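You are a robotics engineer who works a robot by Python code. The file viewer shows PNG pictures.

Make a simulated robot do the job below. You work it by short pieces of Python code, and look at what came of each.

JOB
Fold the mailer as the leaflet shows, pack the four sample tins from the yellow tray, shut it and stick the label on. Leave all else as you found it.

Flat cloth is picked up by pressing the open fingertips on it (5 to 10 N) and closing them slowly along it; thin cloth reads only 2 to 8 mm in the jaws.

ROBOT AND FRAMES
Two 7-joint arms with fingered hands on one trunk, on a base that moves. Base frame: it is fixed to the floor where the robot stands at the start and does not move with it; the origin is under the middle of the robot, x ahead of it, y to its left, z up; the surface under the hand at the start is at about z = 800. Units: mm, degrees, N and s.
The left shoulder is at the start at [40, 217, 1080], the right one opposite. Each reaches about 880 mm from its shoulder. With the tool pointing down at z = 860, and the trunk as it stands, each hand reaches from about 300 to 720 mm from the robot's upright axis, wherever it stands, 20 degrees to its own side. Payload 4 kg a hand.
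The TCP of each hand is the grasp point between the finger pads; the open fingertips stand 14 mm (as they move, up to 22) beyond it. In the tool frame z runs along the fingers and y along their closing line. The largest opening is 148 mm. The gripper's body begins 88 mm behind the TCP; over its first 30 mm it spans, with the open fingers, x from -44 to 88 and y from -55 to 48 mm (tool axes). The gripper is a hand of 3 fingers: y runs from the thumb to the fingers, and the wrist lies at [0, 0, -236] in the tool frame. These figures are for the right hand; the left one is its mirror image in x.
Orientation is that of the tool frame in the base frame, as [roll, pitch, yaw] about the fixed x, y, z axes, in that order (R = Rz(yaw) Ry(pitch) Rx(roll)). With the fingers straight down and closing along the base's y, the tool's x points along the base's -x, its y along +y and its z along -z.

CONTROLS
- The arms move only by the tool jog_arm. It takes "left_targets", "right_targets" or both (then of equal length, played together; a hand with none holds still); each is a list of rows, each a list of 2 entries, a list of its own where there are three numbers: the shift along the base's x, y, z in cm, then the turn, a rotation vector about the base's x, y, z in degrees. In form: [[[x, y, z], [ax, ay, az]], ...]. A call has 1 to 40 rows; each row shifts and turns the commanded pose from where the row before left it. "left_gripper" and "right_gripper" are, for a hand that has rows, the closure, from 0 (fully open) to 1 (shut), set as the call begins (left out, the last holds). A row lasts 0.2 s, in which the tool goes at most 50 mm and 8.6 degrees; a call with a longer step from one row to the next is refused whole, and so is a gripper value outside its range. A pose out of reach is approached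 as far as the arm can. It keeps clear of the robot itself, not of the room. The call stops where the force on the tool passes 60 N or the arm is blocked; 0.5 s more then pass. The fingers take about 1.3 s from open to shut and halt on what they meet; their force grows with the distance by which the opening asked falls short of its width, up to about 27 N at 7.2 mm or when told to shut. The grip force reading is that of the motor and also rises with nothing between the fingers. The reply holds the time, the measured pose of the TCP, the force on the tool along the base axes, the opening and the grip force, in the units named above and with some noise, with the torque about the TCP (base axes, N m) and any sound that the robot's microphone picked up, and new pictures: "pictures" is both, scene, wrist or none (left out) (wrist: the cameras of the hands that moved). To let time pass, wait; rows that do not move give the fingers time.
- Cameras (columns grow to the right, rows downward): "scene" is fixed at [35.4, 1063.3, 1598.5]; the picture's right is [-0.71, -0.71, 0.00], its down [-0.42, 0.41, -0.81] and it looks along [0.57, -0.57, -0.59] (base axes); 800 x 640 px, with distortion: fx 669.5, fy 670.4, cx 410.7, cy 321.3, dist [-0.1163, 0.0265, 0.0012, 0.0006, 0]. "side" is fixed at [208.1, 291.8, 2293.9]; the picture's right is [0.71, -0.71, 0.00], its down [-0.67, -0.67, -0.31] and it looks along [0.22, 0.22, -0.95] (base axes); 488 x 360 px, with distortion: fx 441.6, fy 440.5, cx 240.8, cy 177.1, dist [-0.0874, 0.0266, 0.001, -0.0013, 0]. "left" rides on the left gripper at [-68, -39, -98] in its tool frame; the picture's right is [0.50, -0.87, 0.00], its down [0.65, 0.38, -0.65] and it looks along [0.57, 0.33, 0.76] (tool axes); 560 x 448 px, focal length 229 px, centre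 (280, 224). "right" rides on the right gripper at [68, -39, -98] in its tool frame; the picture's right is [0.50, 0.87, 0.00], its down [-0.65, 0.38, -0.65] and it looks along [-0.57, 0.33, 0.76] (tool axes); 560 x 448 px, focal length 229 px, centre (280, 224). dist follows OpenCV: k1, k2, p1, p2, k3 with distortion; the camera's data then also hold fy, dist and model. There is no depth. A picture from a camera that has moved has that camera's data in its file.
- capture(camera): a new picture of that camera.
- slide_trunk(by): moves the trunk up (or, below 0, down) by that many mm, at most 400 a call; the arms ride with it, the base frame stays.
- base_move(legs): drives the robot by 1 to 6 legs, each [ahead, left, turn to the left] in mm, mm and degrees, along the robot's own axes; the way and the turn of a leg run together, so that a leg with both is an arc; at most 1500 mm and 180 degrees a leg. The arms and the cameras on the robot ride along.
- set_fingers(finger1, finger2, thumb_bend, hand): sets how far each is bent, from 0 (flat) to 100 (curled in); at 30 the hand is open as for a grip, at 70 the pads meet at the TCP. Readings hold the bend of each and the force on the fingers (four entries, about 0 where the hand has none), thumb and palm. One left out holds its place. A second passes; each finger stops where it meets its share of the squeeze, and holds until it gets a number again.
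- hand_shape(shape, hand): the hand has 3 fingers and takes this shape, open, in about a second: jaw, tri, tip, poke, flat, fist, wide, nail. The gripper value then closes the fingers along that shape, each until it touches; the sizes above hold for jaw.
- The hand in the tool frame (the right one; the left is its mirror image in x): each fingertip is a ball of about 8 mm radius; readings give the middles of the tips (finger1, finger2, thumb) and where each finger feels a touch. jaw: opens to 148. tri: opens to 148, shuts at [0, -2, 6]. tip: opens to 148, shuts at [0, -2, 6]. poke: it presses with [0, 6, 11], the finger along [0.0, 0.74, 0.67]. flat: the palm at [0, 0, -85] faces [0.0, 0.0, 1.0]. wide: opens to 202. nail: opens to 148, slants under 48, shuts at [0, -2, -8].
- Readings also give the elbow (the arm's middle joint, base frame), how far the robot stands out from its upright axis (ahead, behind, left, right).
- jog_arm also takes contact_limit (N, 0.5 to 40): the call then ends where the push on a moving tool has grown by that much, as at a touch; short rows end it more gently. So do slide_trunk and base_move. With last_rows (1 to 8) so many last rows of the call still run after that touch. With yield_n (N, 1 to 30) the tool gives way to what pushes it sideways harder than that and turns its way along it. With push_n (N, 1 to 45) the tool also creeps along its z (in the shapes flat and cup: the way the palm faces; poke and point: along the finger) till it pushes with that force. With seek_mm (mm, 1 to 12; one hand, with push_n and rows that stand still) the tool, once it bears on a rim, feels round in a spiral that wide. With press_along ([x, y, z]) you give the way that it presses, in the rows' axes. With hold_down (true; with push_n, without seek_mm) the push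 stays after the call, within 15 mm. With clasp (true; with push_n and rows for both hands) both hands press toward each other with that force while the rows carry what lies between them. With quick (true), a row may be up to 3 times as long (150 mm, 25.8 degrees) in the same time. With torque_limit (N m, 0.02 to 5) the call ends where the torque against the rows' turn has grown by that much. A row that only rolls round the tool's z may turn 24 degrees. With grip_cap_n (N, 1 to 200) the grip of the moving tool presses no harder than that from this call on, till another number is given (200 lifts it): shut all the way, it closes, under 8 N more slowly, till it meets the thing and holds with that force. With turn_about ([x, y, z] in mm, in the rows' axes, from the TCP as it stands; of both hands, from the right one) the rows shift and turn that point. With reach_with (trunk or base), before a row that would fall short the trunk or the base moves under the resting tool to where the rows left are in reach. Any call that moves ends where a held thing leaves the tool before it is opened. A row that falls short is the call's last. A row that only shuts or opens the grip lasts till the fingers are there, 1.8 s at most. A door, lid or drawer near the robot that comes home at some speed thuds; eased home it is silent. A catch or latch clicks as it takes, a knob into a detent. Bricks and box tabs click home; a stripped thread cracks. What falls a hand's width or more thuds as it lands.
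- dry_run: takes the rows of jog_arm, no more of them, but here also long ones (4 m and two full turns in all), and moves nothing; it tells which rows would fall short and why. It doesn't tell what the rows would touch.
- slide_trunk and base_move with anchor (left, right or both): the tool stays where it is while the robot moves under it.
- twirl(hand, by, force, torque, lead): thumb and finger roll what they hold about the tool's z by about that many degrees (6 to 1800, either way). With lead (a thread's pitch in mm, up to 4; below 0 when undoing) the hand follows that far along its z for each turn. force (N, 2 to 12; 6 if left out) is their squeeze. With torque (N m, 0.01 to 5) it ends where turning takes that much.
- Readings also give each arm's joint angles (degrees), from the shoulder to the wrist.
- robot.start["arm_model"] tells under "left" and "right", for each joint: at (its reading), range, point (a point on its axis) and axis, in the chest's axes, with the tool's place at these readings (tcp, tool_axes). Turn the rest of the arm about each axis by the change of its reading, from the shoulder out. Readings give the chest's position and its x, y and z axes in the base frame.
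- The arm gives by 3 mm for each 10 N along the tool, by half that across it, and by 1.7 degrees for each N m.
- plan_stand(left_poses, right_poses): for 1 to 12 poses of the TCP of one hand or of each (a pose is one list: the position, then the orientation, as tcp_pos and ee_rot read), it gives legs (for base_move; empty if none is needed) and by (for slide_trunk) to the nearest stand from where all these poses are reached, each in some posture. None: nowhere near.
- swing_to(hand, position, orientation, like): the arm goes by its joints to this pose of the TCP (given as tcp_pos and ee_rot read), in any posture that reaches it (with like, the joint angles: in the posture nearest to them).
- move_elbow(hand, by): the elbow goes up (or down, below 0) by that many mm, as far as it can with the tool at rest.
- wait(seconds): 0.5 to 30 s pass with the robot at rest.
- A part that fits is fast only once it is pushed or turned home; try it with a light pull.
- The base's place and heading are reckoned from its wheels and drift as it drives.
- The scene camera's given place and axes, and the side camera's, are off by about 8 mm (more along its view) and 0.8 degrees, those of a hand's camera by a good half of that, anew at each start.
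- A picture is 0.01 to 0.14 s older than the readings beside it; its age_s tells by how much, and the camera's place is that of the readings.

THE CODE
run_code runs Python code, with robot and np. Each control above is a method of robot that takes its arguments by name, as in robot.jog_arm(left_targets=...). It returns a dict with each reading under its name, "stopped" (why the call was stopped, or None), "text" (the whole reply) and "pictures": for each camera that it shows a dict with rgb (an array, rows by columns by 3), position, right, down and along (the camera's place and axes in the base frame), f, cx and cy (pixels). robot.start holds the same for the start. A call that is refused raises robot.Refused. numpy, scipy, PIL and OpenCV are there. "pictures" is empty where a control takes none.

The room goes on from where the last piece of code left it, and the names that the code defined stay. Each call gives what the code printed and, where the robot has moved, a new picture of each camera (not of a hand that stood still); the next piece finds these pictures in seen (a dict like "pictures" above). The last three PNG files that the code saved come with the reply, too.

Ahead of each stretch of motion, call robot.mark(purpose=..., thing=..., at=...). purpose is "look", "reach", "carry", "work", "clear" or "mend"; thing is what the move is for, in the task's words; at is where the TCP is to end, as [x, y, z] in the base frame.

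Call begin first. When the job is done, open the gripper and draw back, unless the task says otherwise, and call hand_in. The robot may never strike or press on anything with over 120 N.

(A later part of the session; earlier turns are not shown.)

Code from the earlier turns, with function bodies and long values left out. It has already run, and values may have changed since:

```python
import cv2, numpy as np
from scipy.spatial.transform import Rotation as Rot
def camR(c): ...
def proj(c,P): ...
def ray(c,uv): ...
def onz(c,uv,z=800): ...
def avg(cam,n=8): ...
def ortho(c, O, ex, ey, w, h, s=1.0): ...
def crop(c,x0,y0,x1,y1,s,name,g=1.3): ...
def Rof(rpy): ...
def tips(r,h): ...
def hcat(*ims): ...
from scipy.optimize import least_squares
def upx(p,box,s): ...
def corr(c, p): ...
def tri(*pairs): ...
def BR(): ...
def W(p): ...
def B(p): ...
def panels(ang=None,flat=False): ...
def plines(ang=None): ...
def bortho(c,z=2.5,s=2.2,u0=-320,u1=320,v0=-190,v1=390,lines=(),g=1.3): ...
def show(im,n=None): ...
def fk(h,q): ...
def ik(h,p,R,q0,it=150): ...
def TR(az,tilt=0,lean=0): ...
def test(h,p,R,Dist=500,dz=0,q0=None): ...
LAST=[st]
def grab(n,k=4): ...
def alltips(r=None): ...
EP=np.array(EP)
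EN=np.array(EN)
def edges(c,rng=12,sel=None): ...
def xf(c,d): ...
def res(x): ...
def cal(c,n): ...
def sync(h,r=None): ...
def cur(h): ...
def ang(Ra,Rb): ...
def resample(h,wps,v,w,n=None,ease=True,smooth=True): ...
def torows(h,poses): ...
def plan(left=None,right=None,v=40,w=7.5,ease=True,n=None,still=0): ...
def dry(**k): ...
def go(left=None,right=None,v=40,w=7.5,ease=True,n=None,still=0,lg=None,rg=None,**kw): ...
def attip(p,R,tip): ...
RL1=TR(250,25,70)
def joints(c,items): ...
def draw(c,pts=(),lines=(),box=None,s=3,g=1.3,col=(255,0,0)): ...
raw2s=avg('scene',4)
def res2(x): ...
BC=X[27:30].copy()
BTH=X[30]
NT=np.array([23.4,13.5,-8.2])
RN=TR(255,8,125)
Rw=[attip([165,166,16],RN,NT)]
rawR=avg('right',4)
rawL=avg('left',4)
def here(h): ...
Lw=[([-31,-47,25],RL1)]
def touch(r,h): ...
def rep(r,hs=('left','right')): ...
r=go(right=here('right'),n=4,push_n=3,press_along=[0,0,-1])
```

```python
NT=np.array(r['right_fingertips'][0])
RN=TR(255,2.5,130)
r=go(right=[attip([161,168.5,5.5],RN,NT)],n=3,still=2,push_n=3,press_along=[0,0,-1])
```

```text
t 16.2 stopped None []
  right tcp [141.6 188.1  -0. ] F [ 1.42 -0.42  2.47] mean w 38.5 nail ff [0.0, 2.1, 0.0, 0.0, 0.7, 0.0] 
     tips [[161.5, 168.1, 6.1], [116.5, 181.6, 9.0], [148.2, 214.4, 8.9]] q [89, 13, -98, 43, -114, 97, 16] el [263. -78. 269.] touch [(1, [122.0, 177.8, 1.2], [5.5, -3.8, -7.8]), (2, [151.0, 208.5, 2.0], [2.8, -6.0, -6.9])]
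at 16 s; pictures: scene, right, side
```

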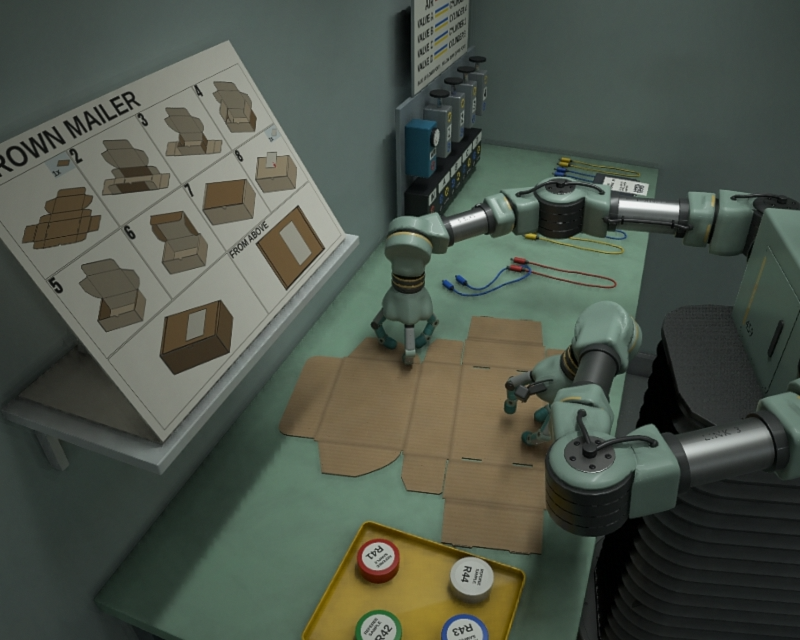

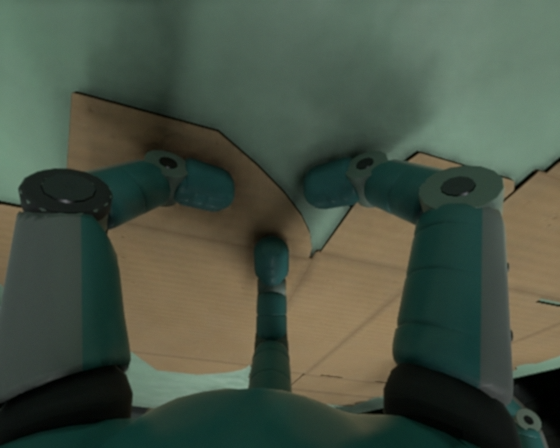

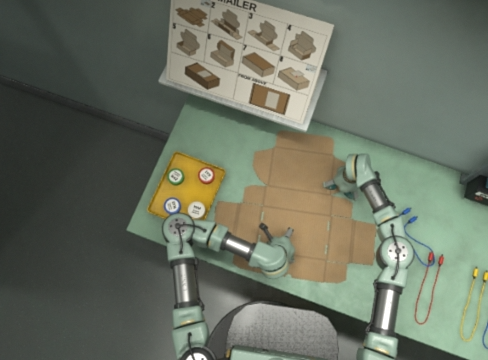

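```python
robot.mark(purpose='work',thing='get a nail under the mailer lid',at=W(attip([153,176.5,5.7],RN,NT)[0]).tolist())
RN=TR(255,6.5,135)
r=go(right=[attip([158.5,171,5.6],RN,NT)],n=2,ease=False)
r=go(right=[attip([151,178.5,5.4],RN,NT)],n=6,ease=False,contact_limit=3,pictures='wrist')
r=rep(robot.wait(seconds=0.5))
```

```text
t 17.2 stopped None []
  right tcp [139.6 190.8   0.8] F [ 0.68 -1.26  4.7 ]  w 38.5 nail ff [2.1, 2.2, 0.0, 0.0, 0.0, 0.0] 
     tips [[159.7, 170.7, 5.0], [113.5, 183.1, 10.6], [146.6, 216.8, 10.5]] q [88, 16, -95, 48, -114, 93, 19] el [280. -83. 265.] touch [(0, [159.2, 170.7, -2.7], [-0.6, 0.1, -7.7]), (1, [117.0, 179.7, 0.6], [3.5, -3.4, -10.0])]
t 19.1 stopped None []
  right tcp [131.6 197.8   0.1] F [ 1.22 -2.54  4.9 ]  w 39.8 nail ff [4.7, 0.0, 0.1, 0.1, 0.0, 0.0] 
     tips [[151.7, 177.5, 4.4], [105.5, 190.1, 9.8], [138.8, 223.7, 9.8]] q [88, 13, -95, 43, -114, 94, 17] el [263. -78. 265.] touch [(0, [150.5, 177.4, -1.1], [-1.2, -0.1, -5.4])]
t 19.6 stopped None []
  left tcp [-31.5 -46.9  23.7] F [-0.55 -0.18  8.34] mean w 43.6 jaw ff [4.9, 4.2, 0.1, 0.0, 0.1, 0.1] 
     tips [[-59.3, -48.3, 12.1], [-10.0, -66.0, 11.9], [-21.5, -18.8, 31.1]] q [83, 24, -91, 129, -157, 108, 50] el [-342. -101.  236.] touch [(0, [-56.4, -49.8, 1.7], [2.8, -1.5, -10.5]), (1, [-12.5, -65.0, 2.0], [-2.5, 1.0, -10.0])]
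  right tcp [131.6 197.8   0.4] F [ 1.23 -1.91  4.09] mean w 39.1 nail ff [5.1, 0.0, 0.1, 0.0, 0.0, 0.0] 
     tips [[151.7, 177.5, 4.7], [105.6, 190.8, 10.6], [138.8, 223.7, 10.2]] q [88, 13, -95, 43, -114, 94, 17] el [263. -78. 265.] touch [(0, [149.7, 179.6, -1.6], [-2.0, 2.1, -6.2])]
at 20 s; pictures: scene, right, side
```

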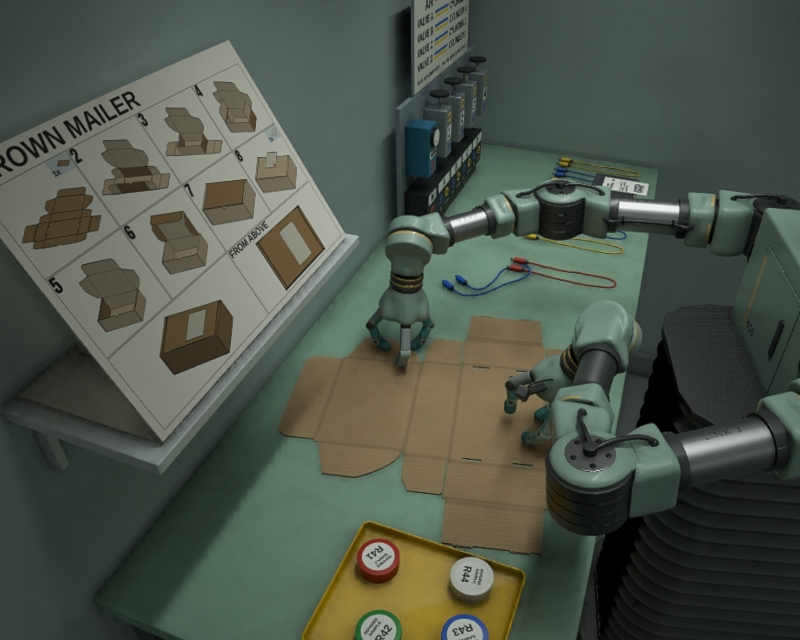

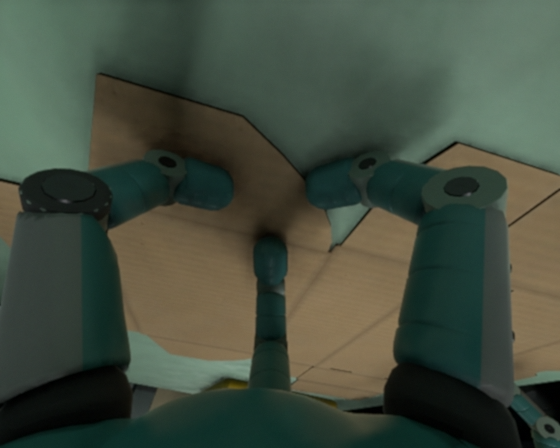

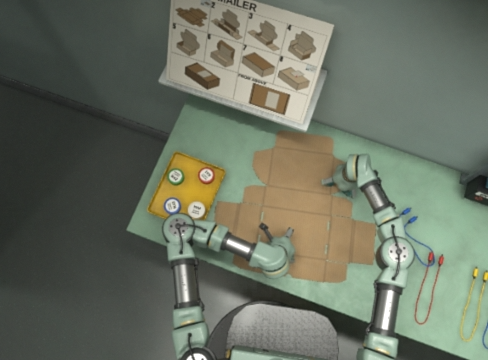

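```python
def Rx(d): return Rot.from_euler('x',d,degrees=True).as_matrix()
def Ry(d): return Rot.from_euler('y',d,degrees=True).as_matrix()
def Rz(d): return Rot.from_euler('z',d,degrees=True).as_matrix()
Sa=grab('scene'); Ra=grab('right')
p0,R0=cur('right'); t0=p0+R0@NT; print(t0)
robot.mark(purpose='work',thing='raise the mailer back wall and lid',at=W(p0+[0,0,8]).tolist())
r=go(right=[attip(t0+[-1,1,0.5],TR(255,9,130),NT),attip(t0+[-1.5,1.2,3],TR(255,13,125),NT),attip(t0+[-2,1.2,7],TR(255,15,120),NT)],n=5,ease=False,still=2)
Sb=grab('scene'); Rb_=grab('right')
show(hcat(bortho(Sa,z=1.2,lines=plines(),s=1.4),bortho(Sb,z=1.2,lines=plines(),s=1.4)))
show(hcat(draw(Ra,box=(150,60,430,300),s=3,g=1.8),draw(Rb_,box=(150,60,430,300),s=3,g=1.8)))
```

```text
[151.  178.5   5.4]
t 22.0 stopped None []
  right tcp [129.3 200.3   9.4] F [ 0.08 -0.05  0.19] mean w 38.6 nail ff [0.0, 0.0, 0.0, 0.0, 0.0, 0.1] 
     tips [[148.7, 180.2, 10.4], [103.8, 191.9, 19.9], [137.2, 224.5, 22.4]] q [87, 21, -92, 60, -118, 84, 31] el [319. -88. 263.] touch None
at 22 s; pictures: scene, right, side, p12.png, p13.png
```

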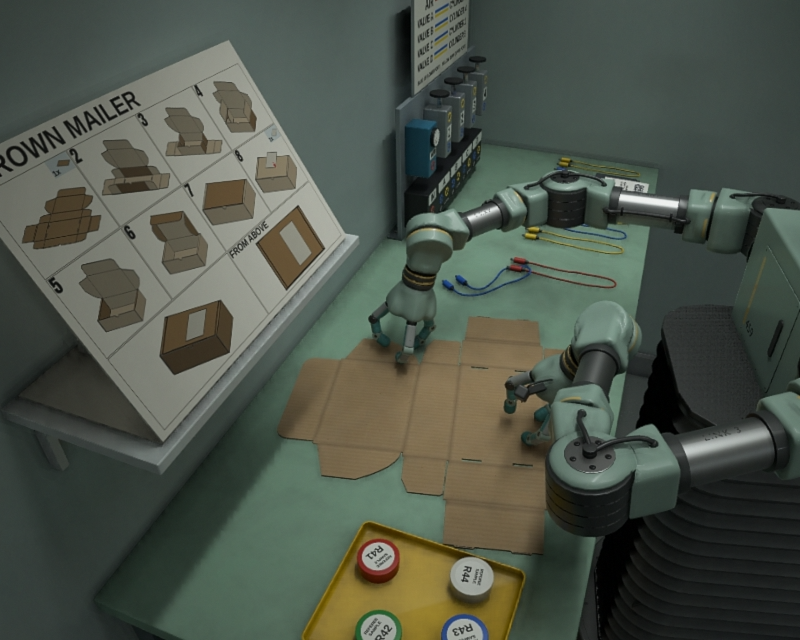

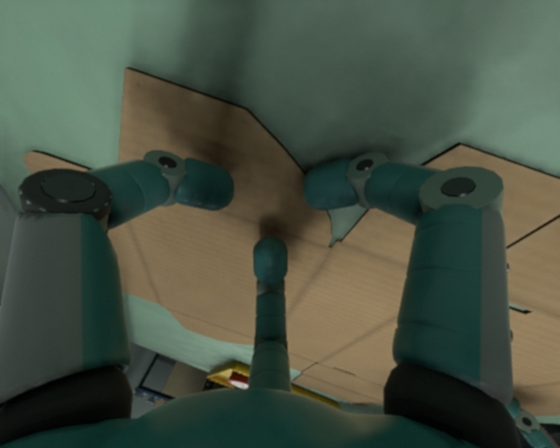

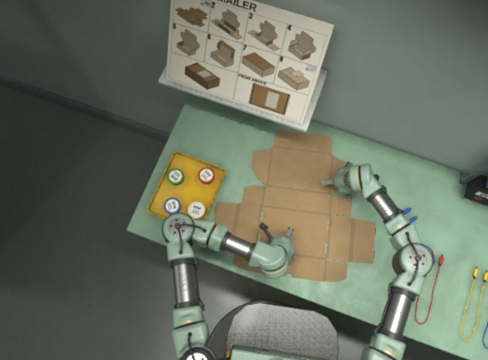

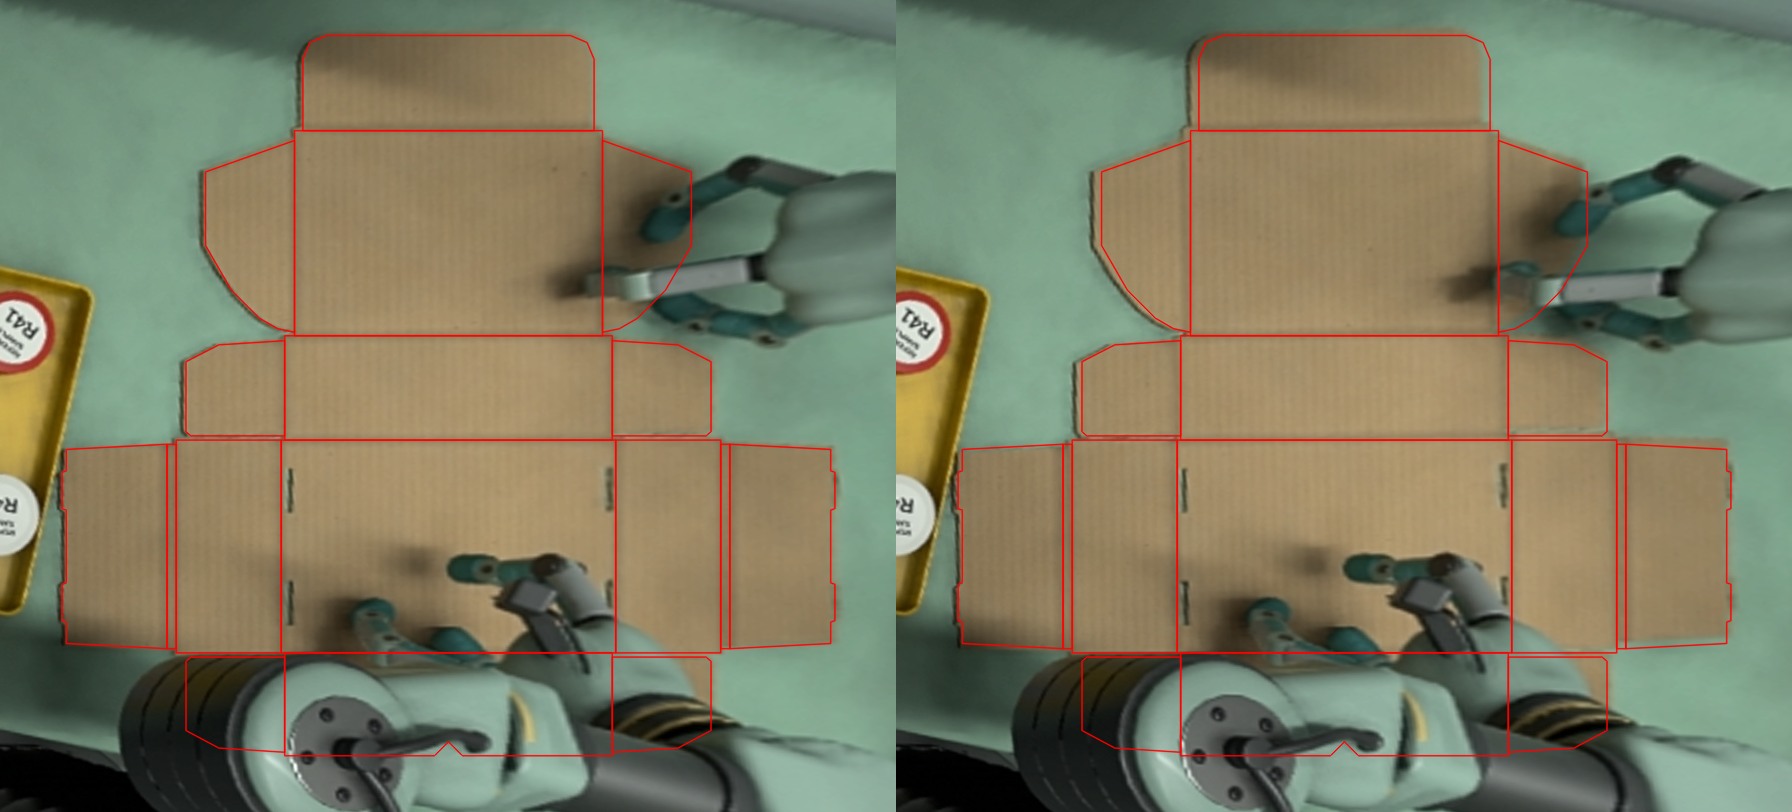

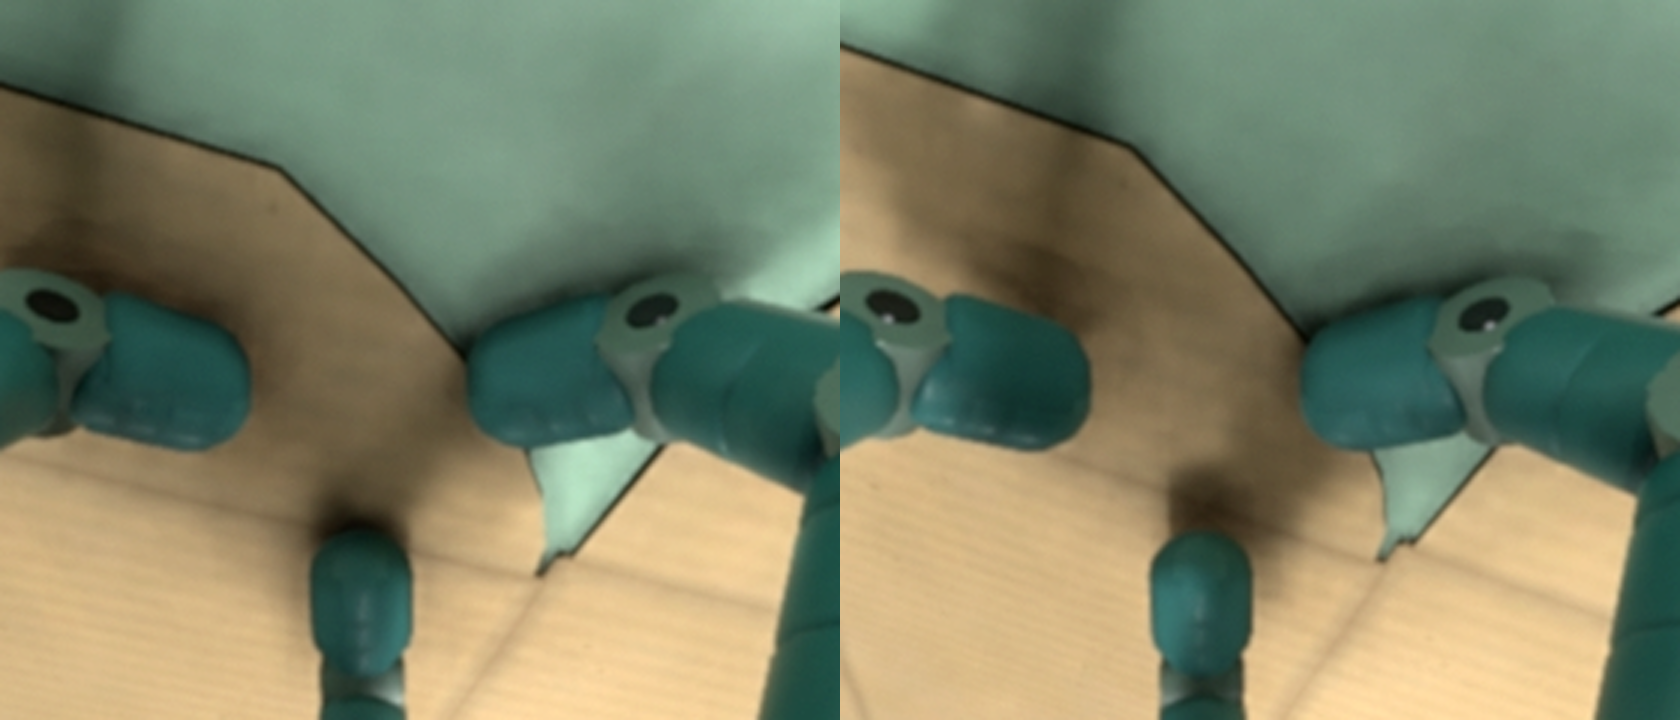

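```python
def fitflat(c,sel=None,rng=10):
    eo=edges(c,rng,sel); idx=[e[0] for e in eo]; uv=np.array([e[1] for e in eo]); cb=B(c['position'])
    facing=((cb[:2]-EP[idx])*EN[idx]).sum(1)>0
    q=B(onz(c,uv,BC[2]+np.where(facing,-0.3,1.3)))[:,:2]
    def f(x):
        R=Rz(x[2])[:2,:2]; return (((q-x[:2])@R-EP[idx]*1.006)*EN[idx]).sum(1)
    s=least_squares(f,[0,0,0],loss='soft_l1'); return s.x,len(idx),np.std(s.fun)
print(fitflat(cal(raw2s,'scene')),fitflat(Sa),fitflat(Sb))
print(fitflat(Ra),fitflat(Rb_))
def reframe(x):
    global BC,BTH
    BC=W([x[0],x[1],0]); BTH=BTH+x[2]
reframe(fitflat(Sb)[0]-fitflat(cal(raw2s,'scene'))[0]); print(BC,BTH)
t=B(tips(LAST[0],'right'))[0]; print(t)
circ=W(np.c_[t[0]+7*np.cos(np.linspace(0,6.3,30)),t[1]+7*np.sin(np.linspace(0,6.3,30)),np.zeros(30)])
show(bortho(Rb_,z=1.3,lines=plines()+[circ],u0=100,u1=200,v0=130,v1=230,s=8,g=1.8))
```

```text
(array([ 0.39,  0.03, -0.01]), 134, np.float64(0.2890480228380153)) (array([0.2 , 0.41, 0.19]), 120, np.float64(0.2617314272782494)) (array([-0.6 ,  1.69,  0.85]), 105, np.float64(0.35916378398993604))
(array([ 2.74, -0.76,  0.62]), 18, np.float64(1.297335809985235)) (array([-0.75,  0.93,  0.38]), 25, np.float64(2.0997525858776918))
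[511.63 380.8  802.02] 37.76349110818884
[152.33 176.29  10.35]
at 22 s; pictures: p14.png
```

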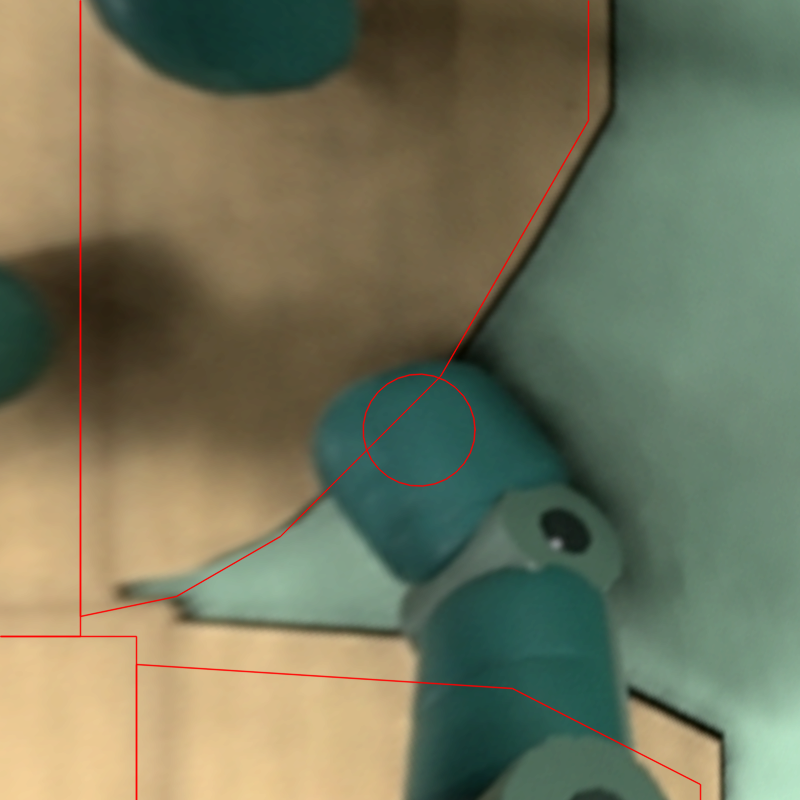

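```python
sync('left')
robot.mark(purpose='mend',thing='get a nail under the mailer lid',at=W(attip([156,179,5.7],RN,NT)[0]).tolist())
r=go(left=here('left'),n=4,push_n=28,press_along=[0,0,-1],hold_down=True)
RN=TR(257,14,137)
sync('right')
r=go(right=[attip([159.5,174.5,9],RN,NT),attip([160,174,6.3],RN,NT)],n=3,ease=False,still=1)
def dirw(az,el=0): a=np.radians(az); e=np.radians(el); return (BR()@[np.cos(a)*np.cos(e),np.sin(a)*np.cos(e),np.sin(e)]).tolist()
```

```text
t 23.5 stopped None []
  left tcp [-32.4 -48.7  21. ] F [-1.9  -2.96 22.13] mean w 45.1 jaw ff [17.5, 10.3, 0.0, 0.0, 0.0, 0.0] 
     tips [[-60.2, -48.2, 10.4], [-11.6, -66.9, 11.1], [-22.0, -20.7, 28.5]] q [83, 24, -91, 129, -157, 107, 50] el [-343.  -96.  236.] touch [(0, [-57.3, -48.1, 1.2], [2.9, 0.1, -9.2]), (1, [-14.2, -64.6, 1.1], [-2.6, 2.4, -10.0])]
t 24.8 stopped None []
  right tcp [141.1 192.7   5.7] F [0.23 0.46 1.6 ]  w 38.6 nail ff [0.5, 0.0, 0.0, 0.0, 0.0, 0.0] 
     tips [[161.4, 173.6, 7.0], [116.4, 183.8, 17.6], [148.3, 218.0, 17.1]] q [86, 20, -91, 54, -113, 86, 21] el [307. -96. 258.] touch [(0, [161.8, 172.8, -0.9], [0.4, -0.9, -7.9])]
at 25 s; pictures: scene, right, side
```

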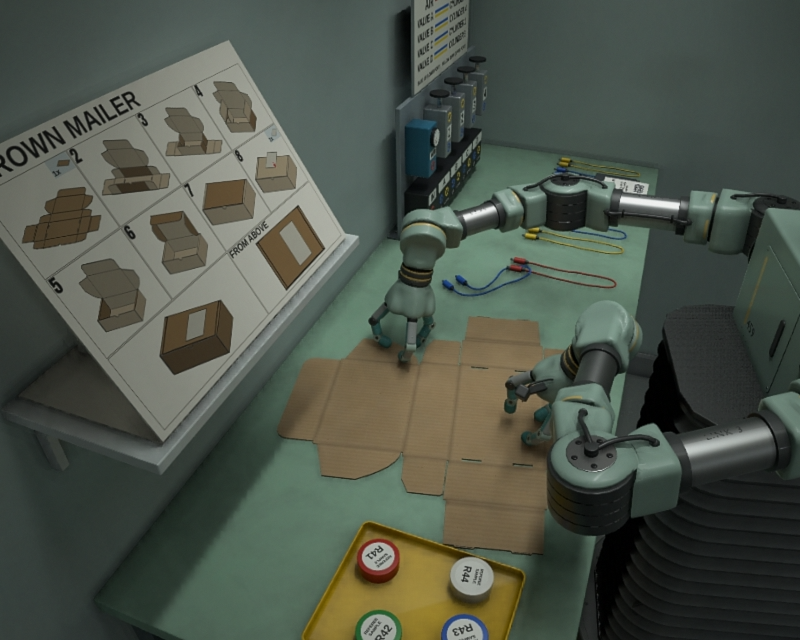

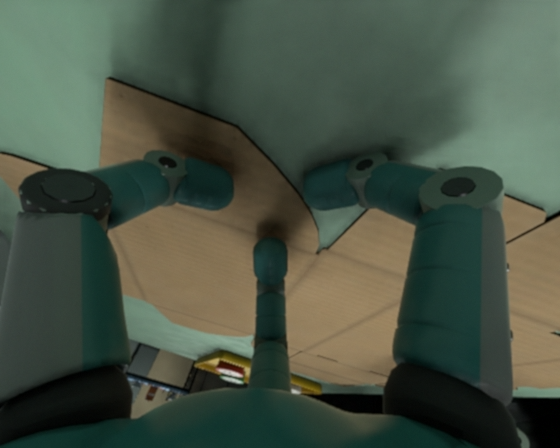

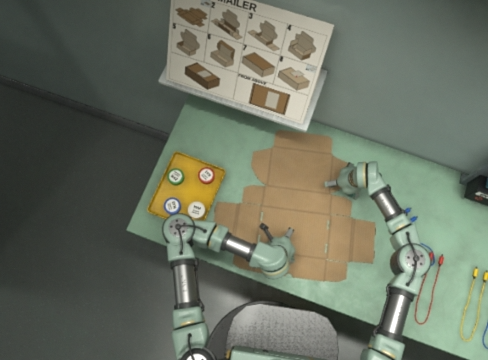

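```python
p0,R0=cur('right')
r=go(right=[(p0+[-2,2,-0.7],R0)],n=1,still=6,push_n=5,press_along=dirw(138))
print(r['right_wrist_torque'], r['left_mean force'])
print(fitflat(grab('scene')))
```

```text
t 26.9 stopped None []
  right tcp [134.8 200.    5.1] F [ 1.4  -1.8   2.43] mean w 39.1 nail ff [5.6, 0.0, 0.1, 0.0, 0.1, 0.0] 
     tips [[157.2, 180.3, 5.9], [110.1, 191.1, 17.0], [142.0, 225.3, 16.4]] q [86, 18, -91, 50, -113, 86, 19] el [295. -95. 257.] touch [(0, [152.5, 182.3, -1.2], [-4.7, 1.9, -7.2])]
[-0.14, 0.04, -0.02] [-1.79, 1.77, 28.52]
(array([0.21, 0.17, 0.05]), 121, np.float64(0.26818996402807893))
at 27 s; pictures: scene, right, side
```

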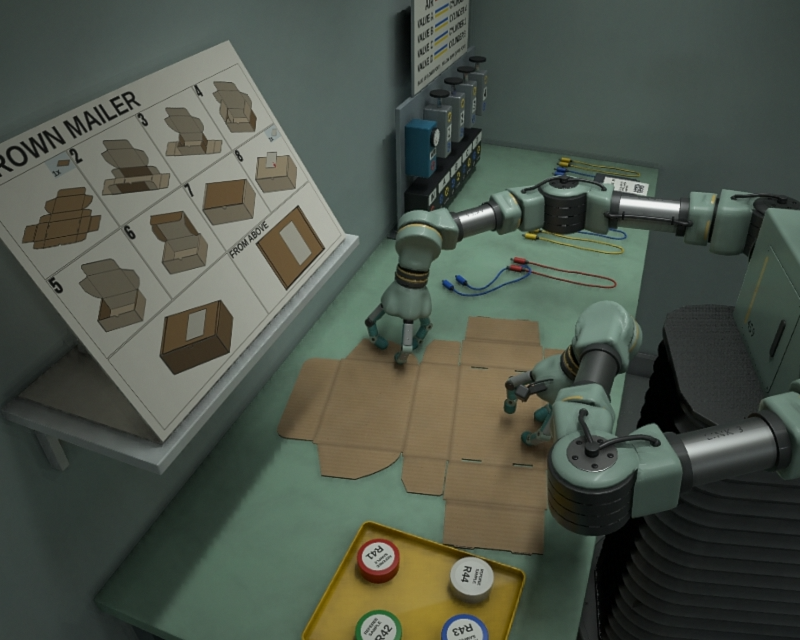

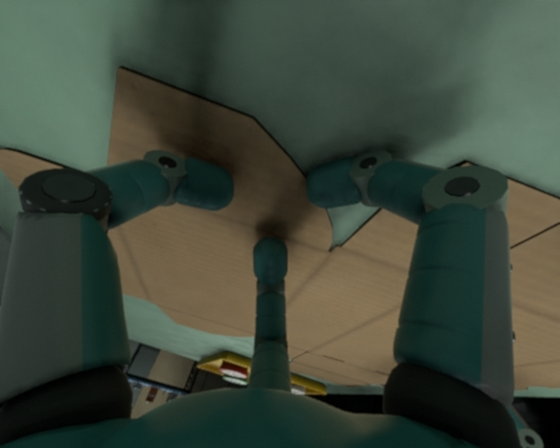

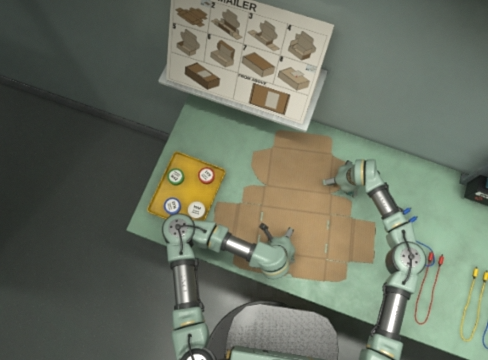

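```python
p0,R0=cur('right'); t0=p0+R0@NT
robot.mark(purpose='work',thing='raise the mailer back wall and lid',at=W(p0+[0,0,10]).tolist())
r=go(right=[attip(t0+[0,0,10],Rx(4)@R0,NT)],n=5,ease=False,still=2,push_n=5,press_along=dirw(138))
Sb=grab('scene'); Rb_=grab('right'); print(fitflat(Sb,lambda p:p[1]<75))
show(hcat(bortho(Sb,z=1.2,lines=plines(),s=1.4),draw(Rb_,box=(100,30,430,300),s=3,g=1.8)))
```

```text
t 28.8 stopped None []
  right tcp [130.7 202.   15.4] F [ 0.92 -0.93 -0.33] mean w 37.9 nail ff [0.0, 0.1, 0.0, 0.1, 0.0, 0.0] 
     tips [[149.9, 184.0, 17.6], [106.0, 192.4, 26.7], [138.0, 226.4, 28.5]] q [87, 21, -90, 58, -116, 83, 26] el [314. -99. 258.] touch None
(array([-0.23,  1.11,  0.56]), 46, np.float64(0.846984762703364))
at 29 s; pictures: scene, right, side, p15.png
```

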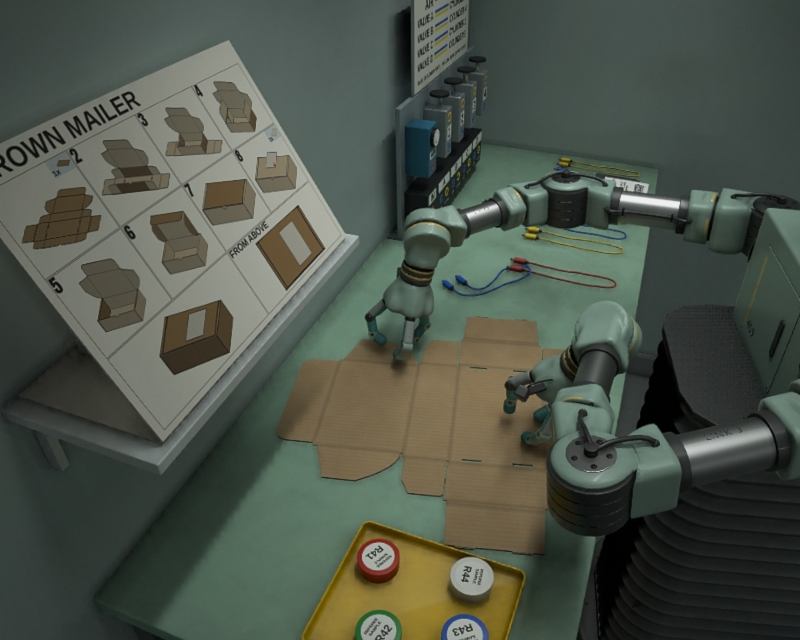

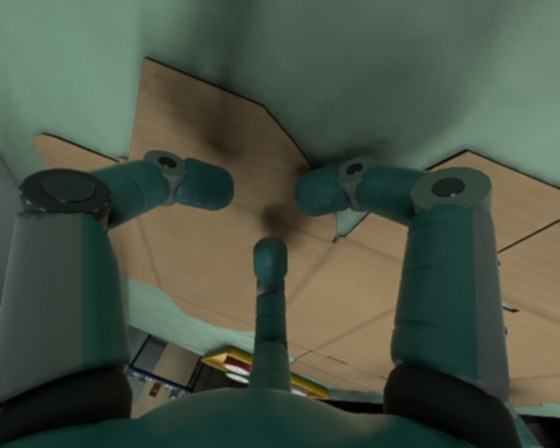

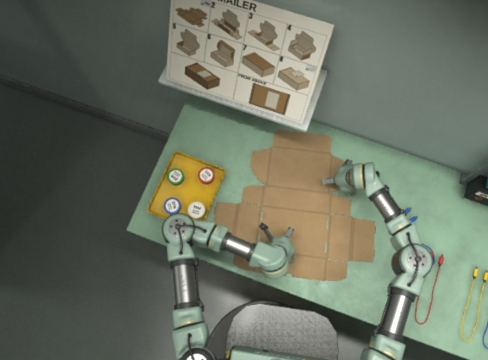

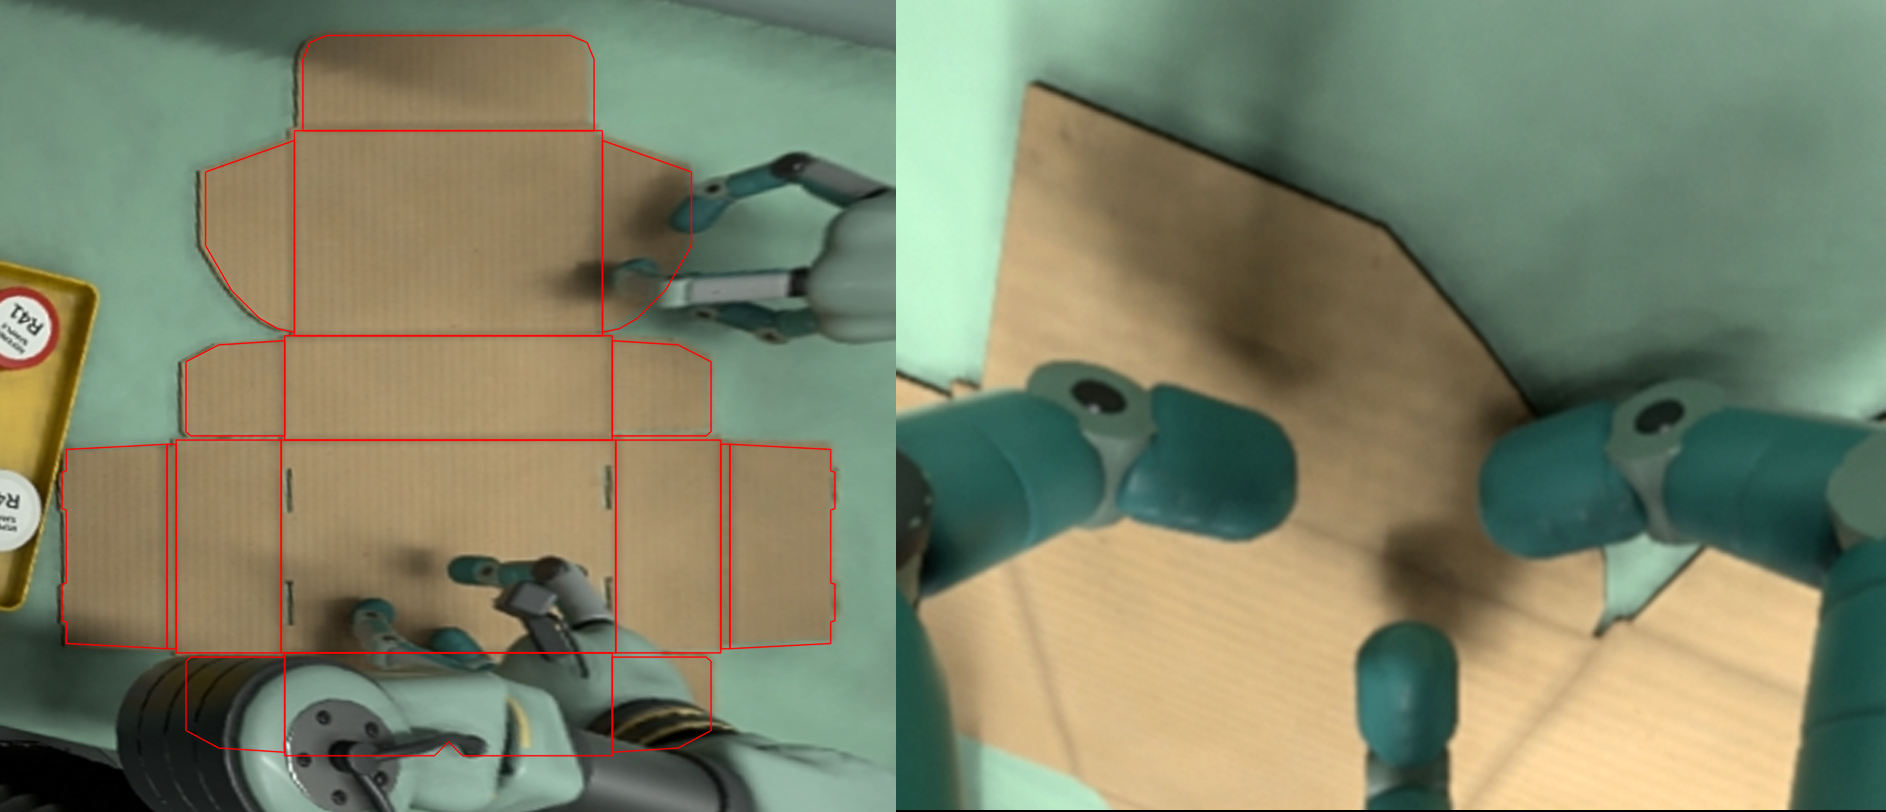

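```python
S=grab('scene'); x=fitflat(S)[0]-np.array([0.39,0.03,0]); print(x); reframe(x); sync('left'); sync('right')
NTL=np.array([-23.4,13.5,-8.2])
def longdry(h,wps):
    rows=torows(h,wps)[0]; r=robot.dry_run(**{h+'_targets':rows}); print(h,r['text'].split('\n')[0][:330])
for u in (-60,-25,25):
  for az in (330,210):
    RF=TR(az,14,90); print(u,az,end=' ')
    longdry('left',[([-40,-80,60],TR(270,15,80)),attip([u,-162,30],RF,NTL),attip([u,-162,6],RF,NTL),attip([u,-125,60],RF,NTL),attip([u,-60,45],RF,NTL)])
longdry('right',[([90,90,50],TR(257,5,137)),([70,40,0],TR(257,0,0))])
```

```text
[-0.62  1.22  0.55]
-60 330 left every row is in reach
-60 210 left every row is in reach
-25 330 left every row is in reach
-25 210 left every row is in reach
25 330 left every row is in reach
25 210 left every row is in reach
right every row is in reach
at 29 s; pictures: scene, side
```

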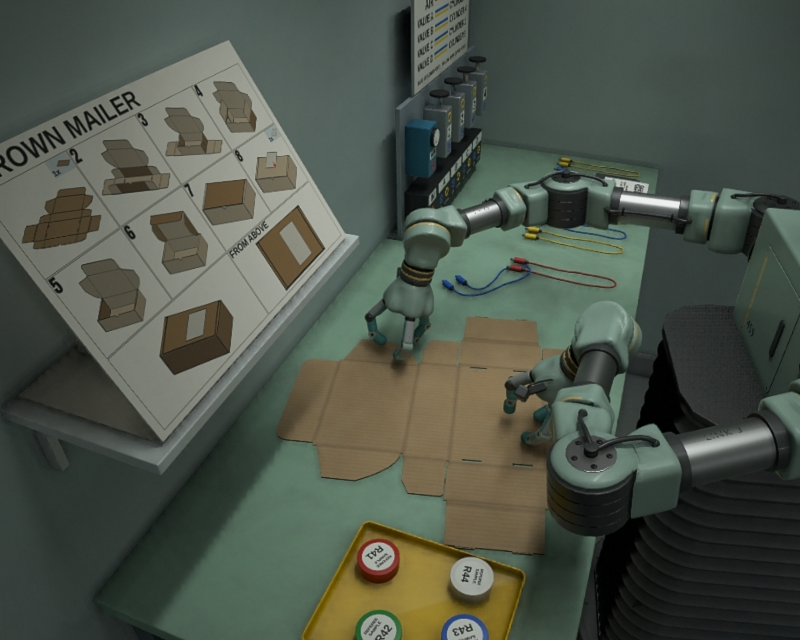

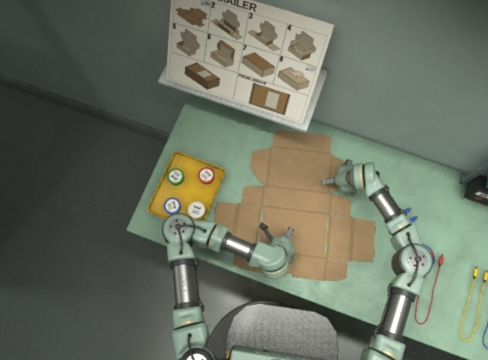

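```python
RF=TR(330,14,90); RH=TR(257,0,0)
robot.mark(purpose='reach',thing='edge of the mailer front wall',at=W(attip([-32,-161,7],RF,NTL)[0]).tolist())
pl,Rl=cur('left')
r=go(left=[(pl+[0,-8,25],Rl),attip([-32,-163,52],RF,NTL)],right=[([112,130,28],TR(257,7,137)),([85,45,12],RH),([85,42,4],RH)],v=30)
robot.hand_shape(shape='nail',hand='left')
r=go(right=here('right'),n=4,push_n=25,press_along=[0,0,-1],hold_down=True)
r=go(left=[attip([-32,-162,10],RF,NTL)],n=7,lg=0.74)
print(r['left_fingertips'])
Lc=grab('left'); t=B(tips(LAST[0],'left'))[0]
circ=lambda t,r=7: W(np.c_[t[0]+r*np.cos(np.linspace(0,6.3,30)),t[1]+r*np.sin(np.linspace(0,6.3,30)),np.zeros(30)])
show(bortho(Lc,z=1.3,lines=plines()+[circ(t)],u0=-120,u1=130,v0=-190,v1=-40,s=5,g=1.6))
```

```text
t 32.5 stopped None []
  left tcp [ -32.  -135.9   35.1] F [0.39 0.33 0.2 ]  w 44.6 jaw ff [0.1, 0.1, 0.0, 0.1, 0.0, 0.0] 
     tips [[-31.8, -163.7, 23.0], [-5.5, -121.0, 33.1], [-58.4, -120.3, 32.8]] q [86, 15, -88, 135, -148, 125, 136] el [-287.  -79.  252.] touch None
  right tcp [85.3 44.2  2.7] F [-0.09 -0.44  0.  ]  w 37.4 nail ff [0.0, 0.0, 0.0, 0.1, 0.1, 0.0] 
     tips [[105.3, 25.7, 10.3], [58.8, 37.0, 11.4], [90.8, 71.1, 10.9]] q [91, 23, -98, 90, -120, 99, 48] el [ 326. -105.  274.] touch None
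t 34.9 stopped None []
  right tcp [84.8 46.3 -4.9] F [ 1.   -0.62 13.46] mean w 36.4 nail ff [3.2, 3.5, 0.1, 0.0, 9.0, 0.1] 
     tips [[99.7, 32.8, 8.1], [66.0, 40.5, 8.0], [89.6, 68.2, 8.5]] q [90, 23, -98, 89, -120, 98, 49] el [ 323. -103.  269.] touch [(0, [99.0, 33.0, 0.4], [-0.7, 0.2, -7.7]), (1, [65.7, 40.4, 0.4], [-0.3, -0.1, -7.6]), (2, [89.8, 67.6, 0.6], [0.1, -0.7, -7.9])]
t 37.5 stopped None []
  left tcp [ -32.  -134.8    9.3] F [ 0.37 -1.31 -0.5 ]  w 36.6 nail ff [0.0, 0.0, 0.0, 0.0, 0.0, 0.0] 
     tips [[-31.1, -162.9, 10.9], [-9.5, -123.3, 20.2], [-56.2, -123.4, 20.3]] q [84, 15, -91, 134, -152, 123, 136] el [-287.  -80.  231.] touch None
[[-22.8, 14.2, -8.4], [23.2, 12.7, -7.8], [-0.1, -27.8, -7.9]]
at 37 s; pictures: scene, right, left, side, p16.png
```

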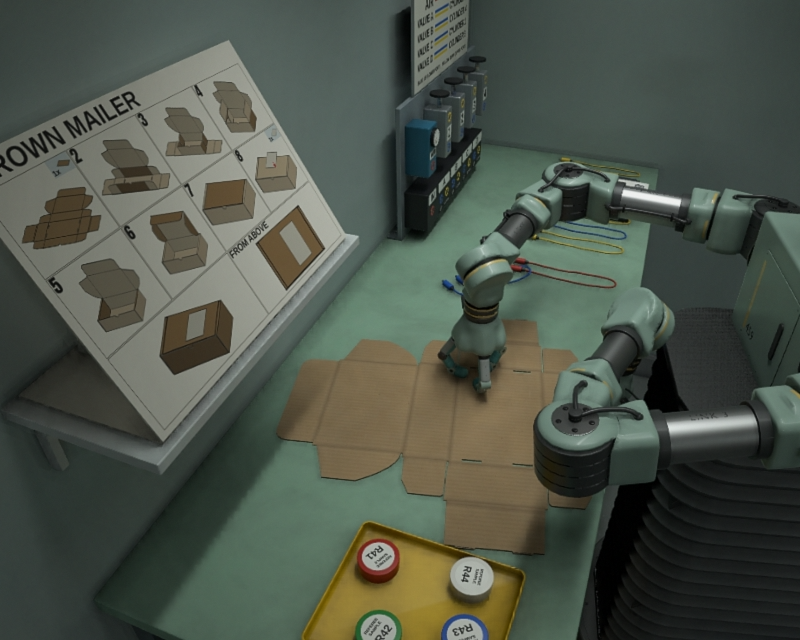

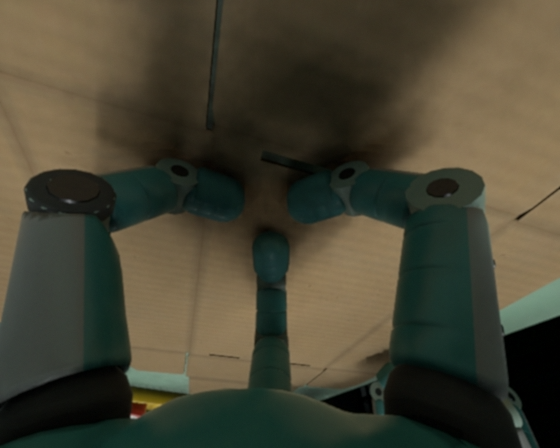

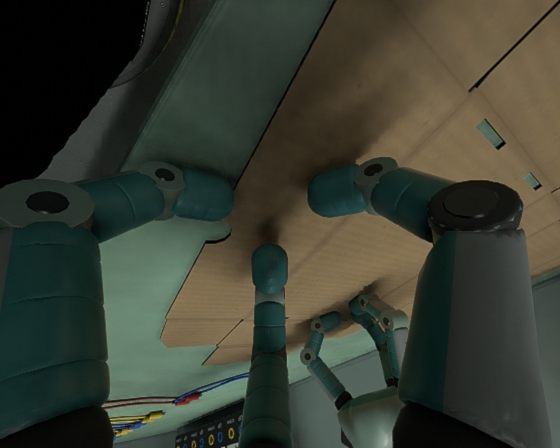

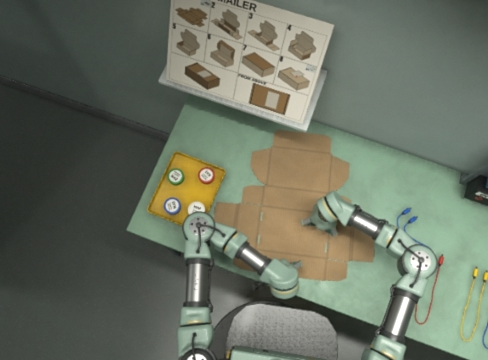

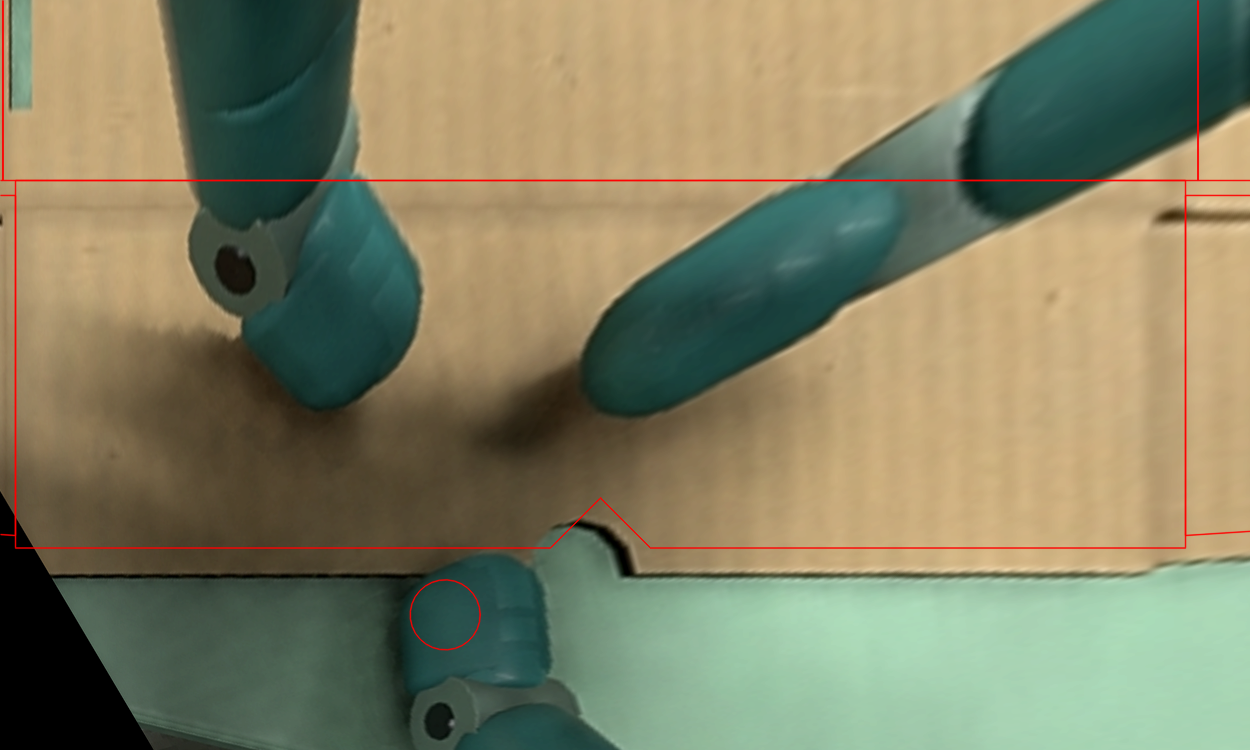

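```python
print(fitflat(grab('scene')),fitflat(Lc))
NTL=np.array(r['left_fingertips'][0])
r=go(left=[attip([-32,-163,6.5],RF,NTL)],n=2,still=3,push_n=1.5,press_along=[0,0,-1])
print(r['right_mean force'],r['right_fingertips'])
```

```text
(array([ 0.32, -0.12,  0.  ]), 131, np.float64(0.3614240239950401)) (array([-4.64, -4.03,  0.07]), 42, np.float64(0.337853980995164))
t 38.9 stopped None []
  left tcp [ -31.4 -134.2    3.8] F [-0.04 -0.4   0.7 ] mean w 38.4 nail ff [2.2, 0.1, 0.0, 0.0, 0.0, 0.0] 
     tips [[-31.9, -162.6, 6.1], [-7.3, -124.1, 14.0], [-55.6, -122.8, 14.7]] q [83, 15, -92, 134, -152, 123, 136] el [-290.  -80.  229.] touch [(0, [-31.3, -162.3, -1.8], [0.7, 0.3, -7.9])]
[1.32, -1.52, 24.36] [[17.2, 8.6, -13.2], [-15.8, 10.1, -12.4], [-0.3, -22.6, -13.2]]
at 39 s; pictures: scene, left, side
```

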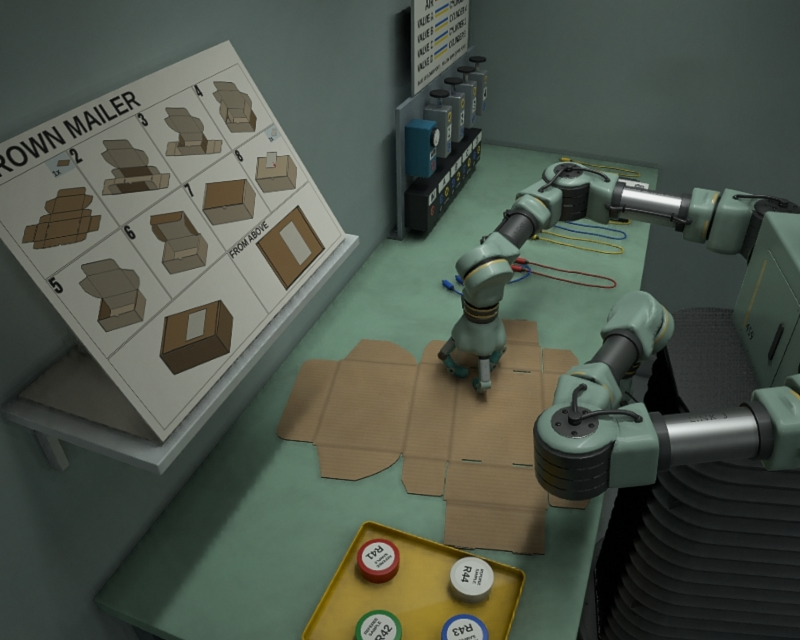

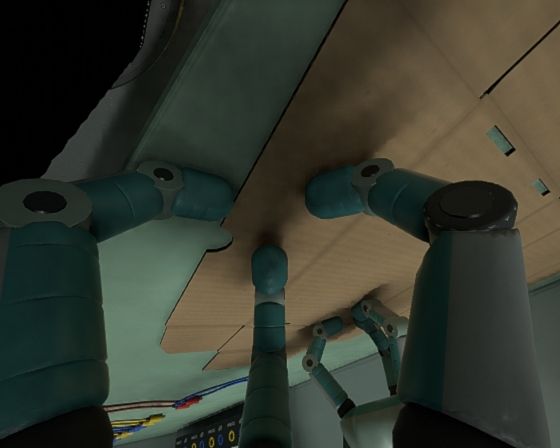

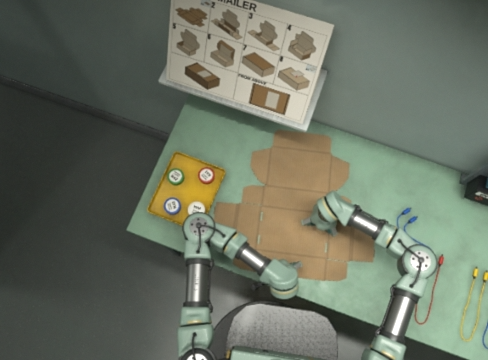

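```python
robot.mark(purpose='work',thing='raise the mailer front wall',at=W([-32,-110,55]).tolist())
p0,R0=cur('left')
r=go(left=[(p0+[0,1.5,0],R0)],n=1,still=5,push_n=7,press_along=dirw(90))
print(r['left_fingertips'],np.array(r['left_force'])@BR(),fitflat(grab('scene')))
```

```text
t 40.4 stopped None []
  left tcp [ -32.8 -127.9    5.3] F [ 0.21 -1.85  4.06] mean w 38.4 nail ff [6.7, 0.1, 0.1, 0.0, 0.0, 0.0] 
     tips [[-33.3, -158.4, 6.3], [-8.7, -117.7, 15.5], [-57.0, -116.4, 16.1]] q [83, 16, -91, 132, -152, 122, 135] el [-290.  -86.  226.] touch [(0, [-32.6, -155.2, -0.3], [0.8, 3.2, -6.5])]
[[-25.7, 14.2, -8.2], [22.7, 14.8, -7.4], [-0.1, -27.8, -7.9]] [ 0.33 -3.45  5.6 ] (array([ 0.36, -0.13,  0.01]), 125, np.float64(0.3437810072188108))
at 40 s; pictures: scene, left, side
```

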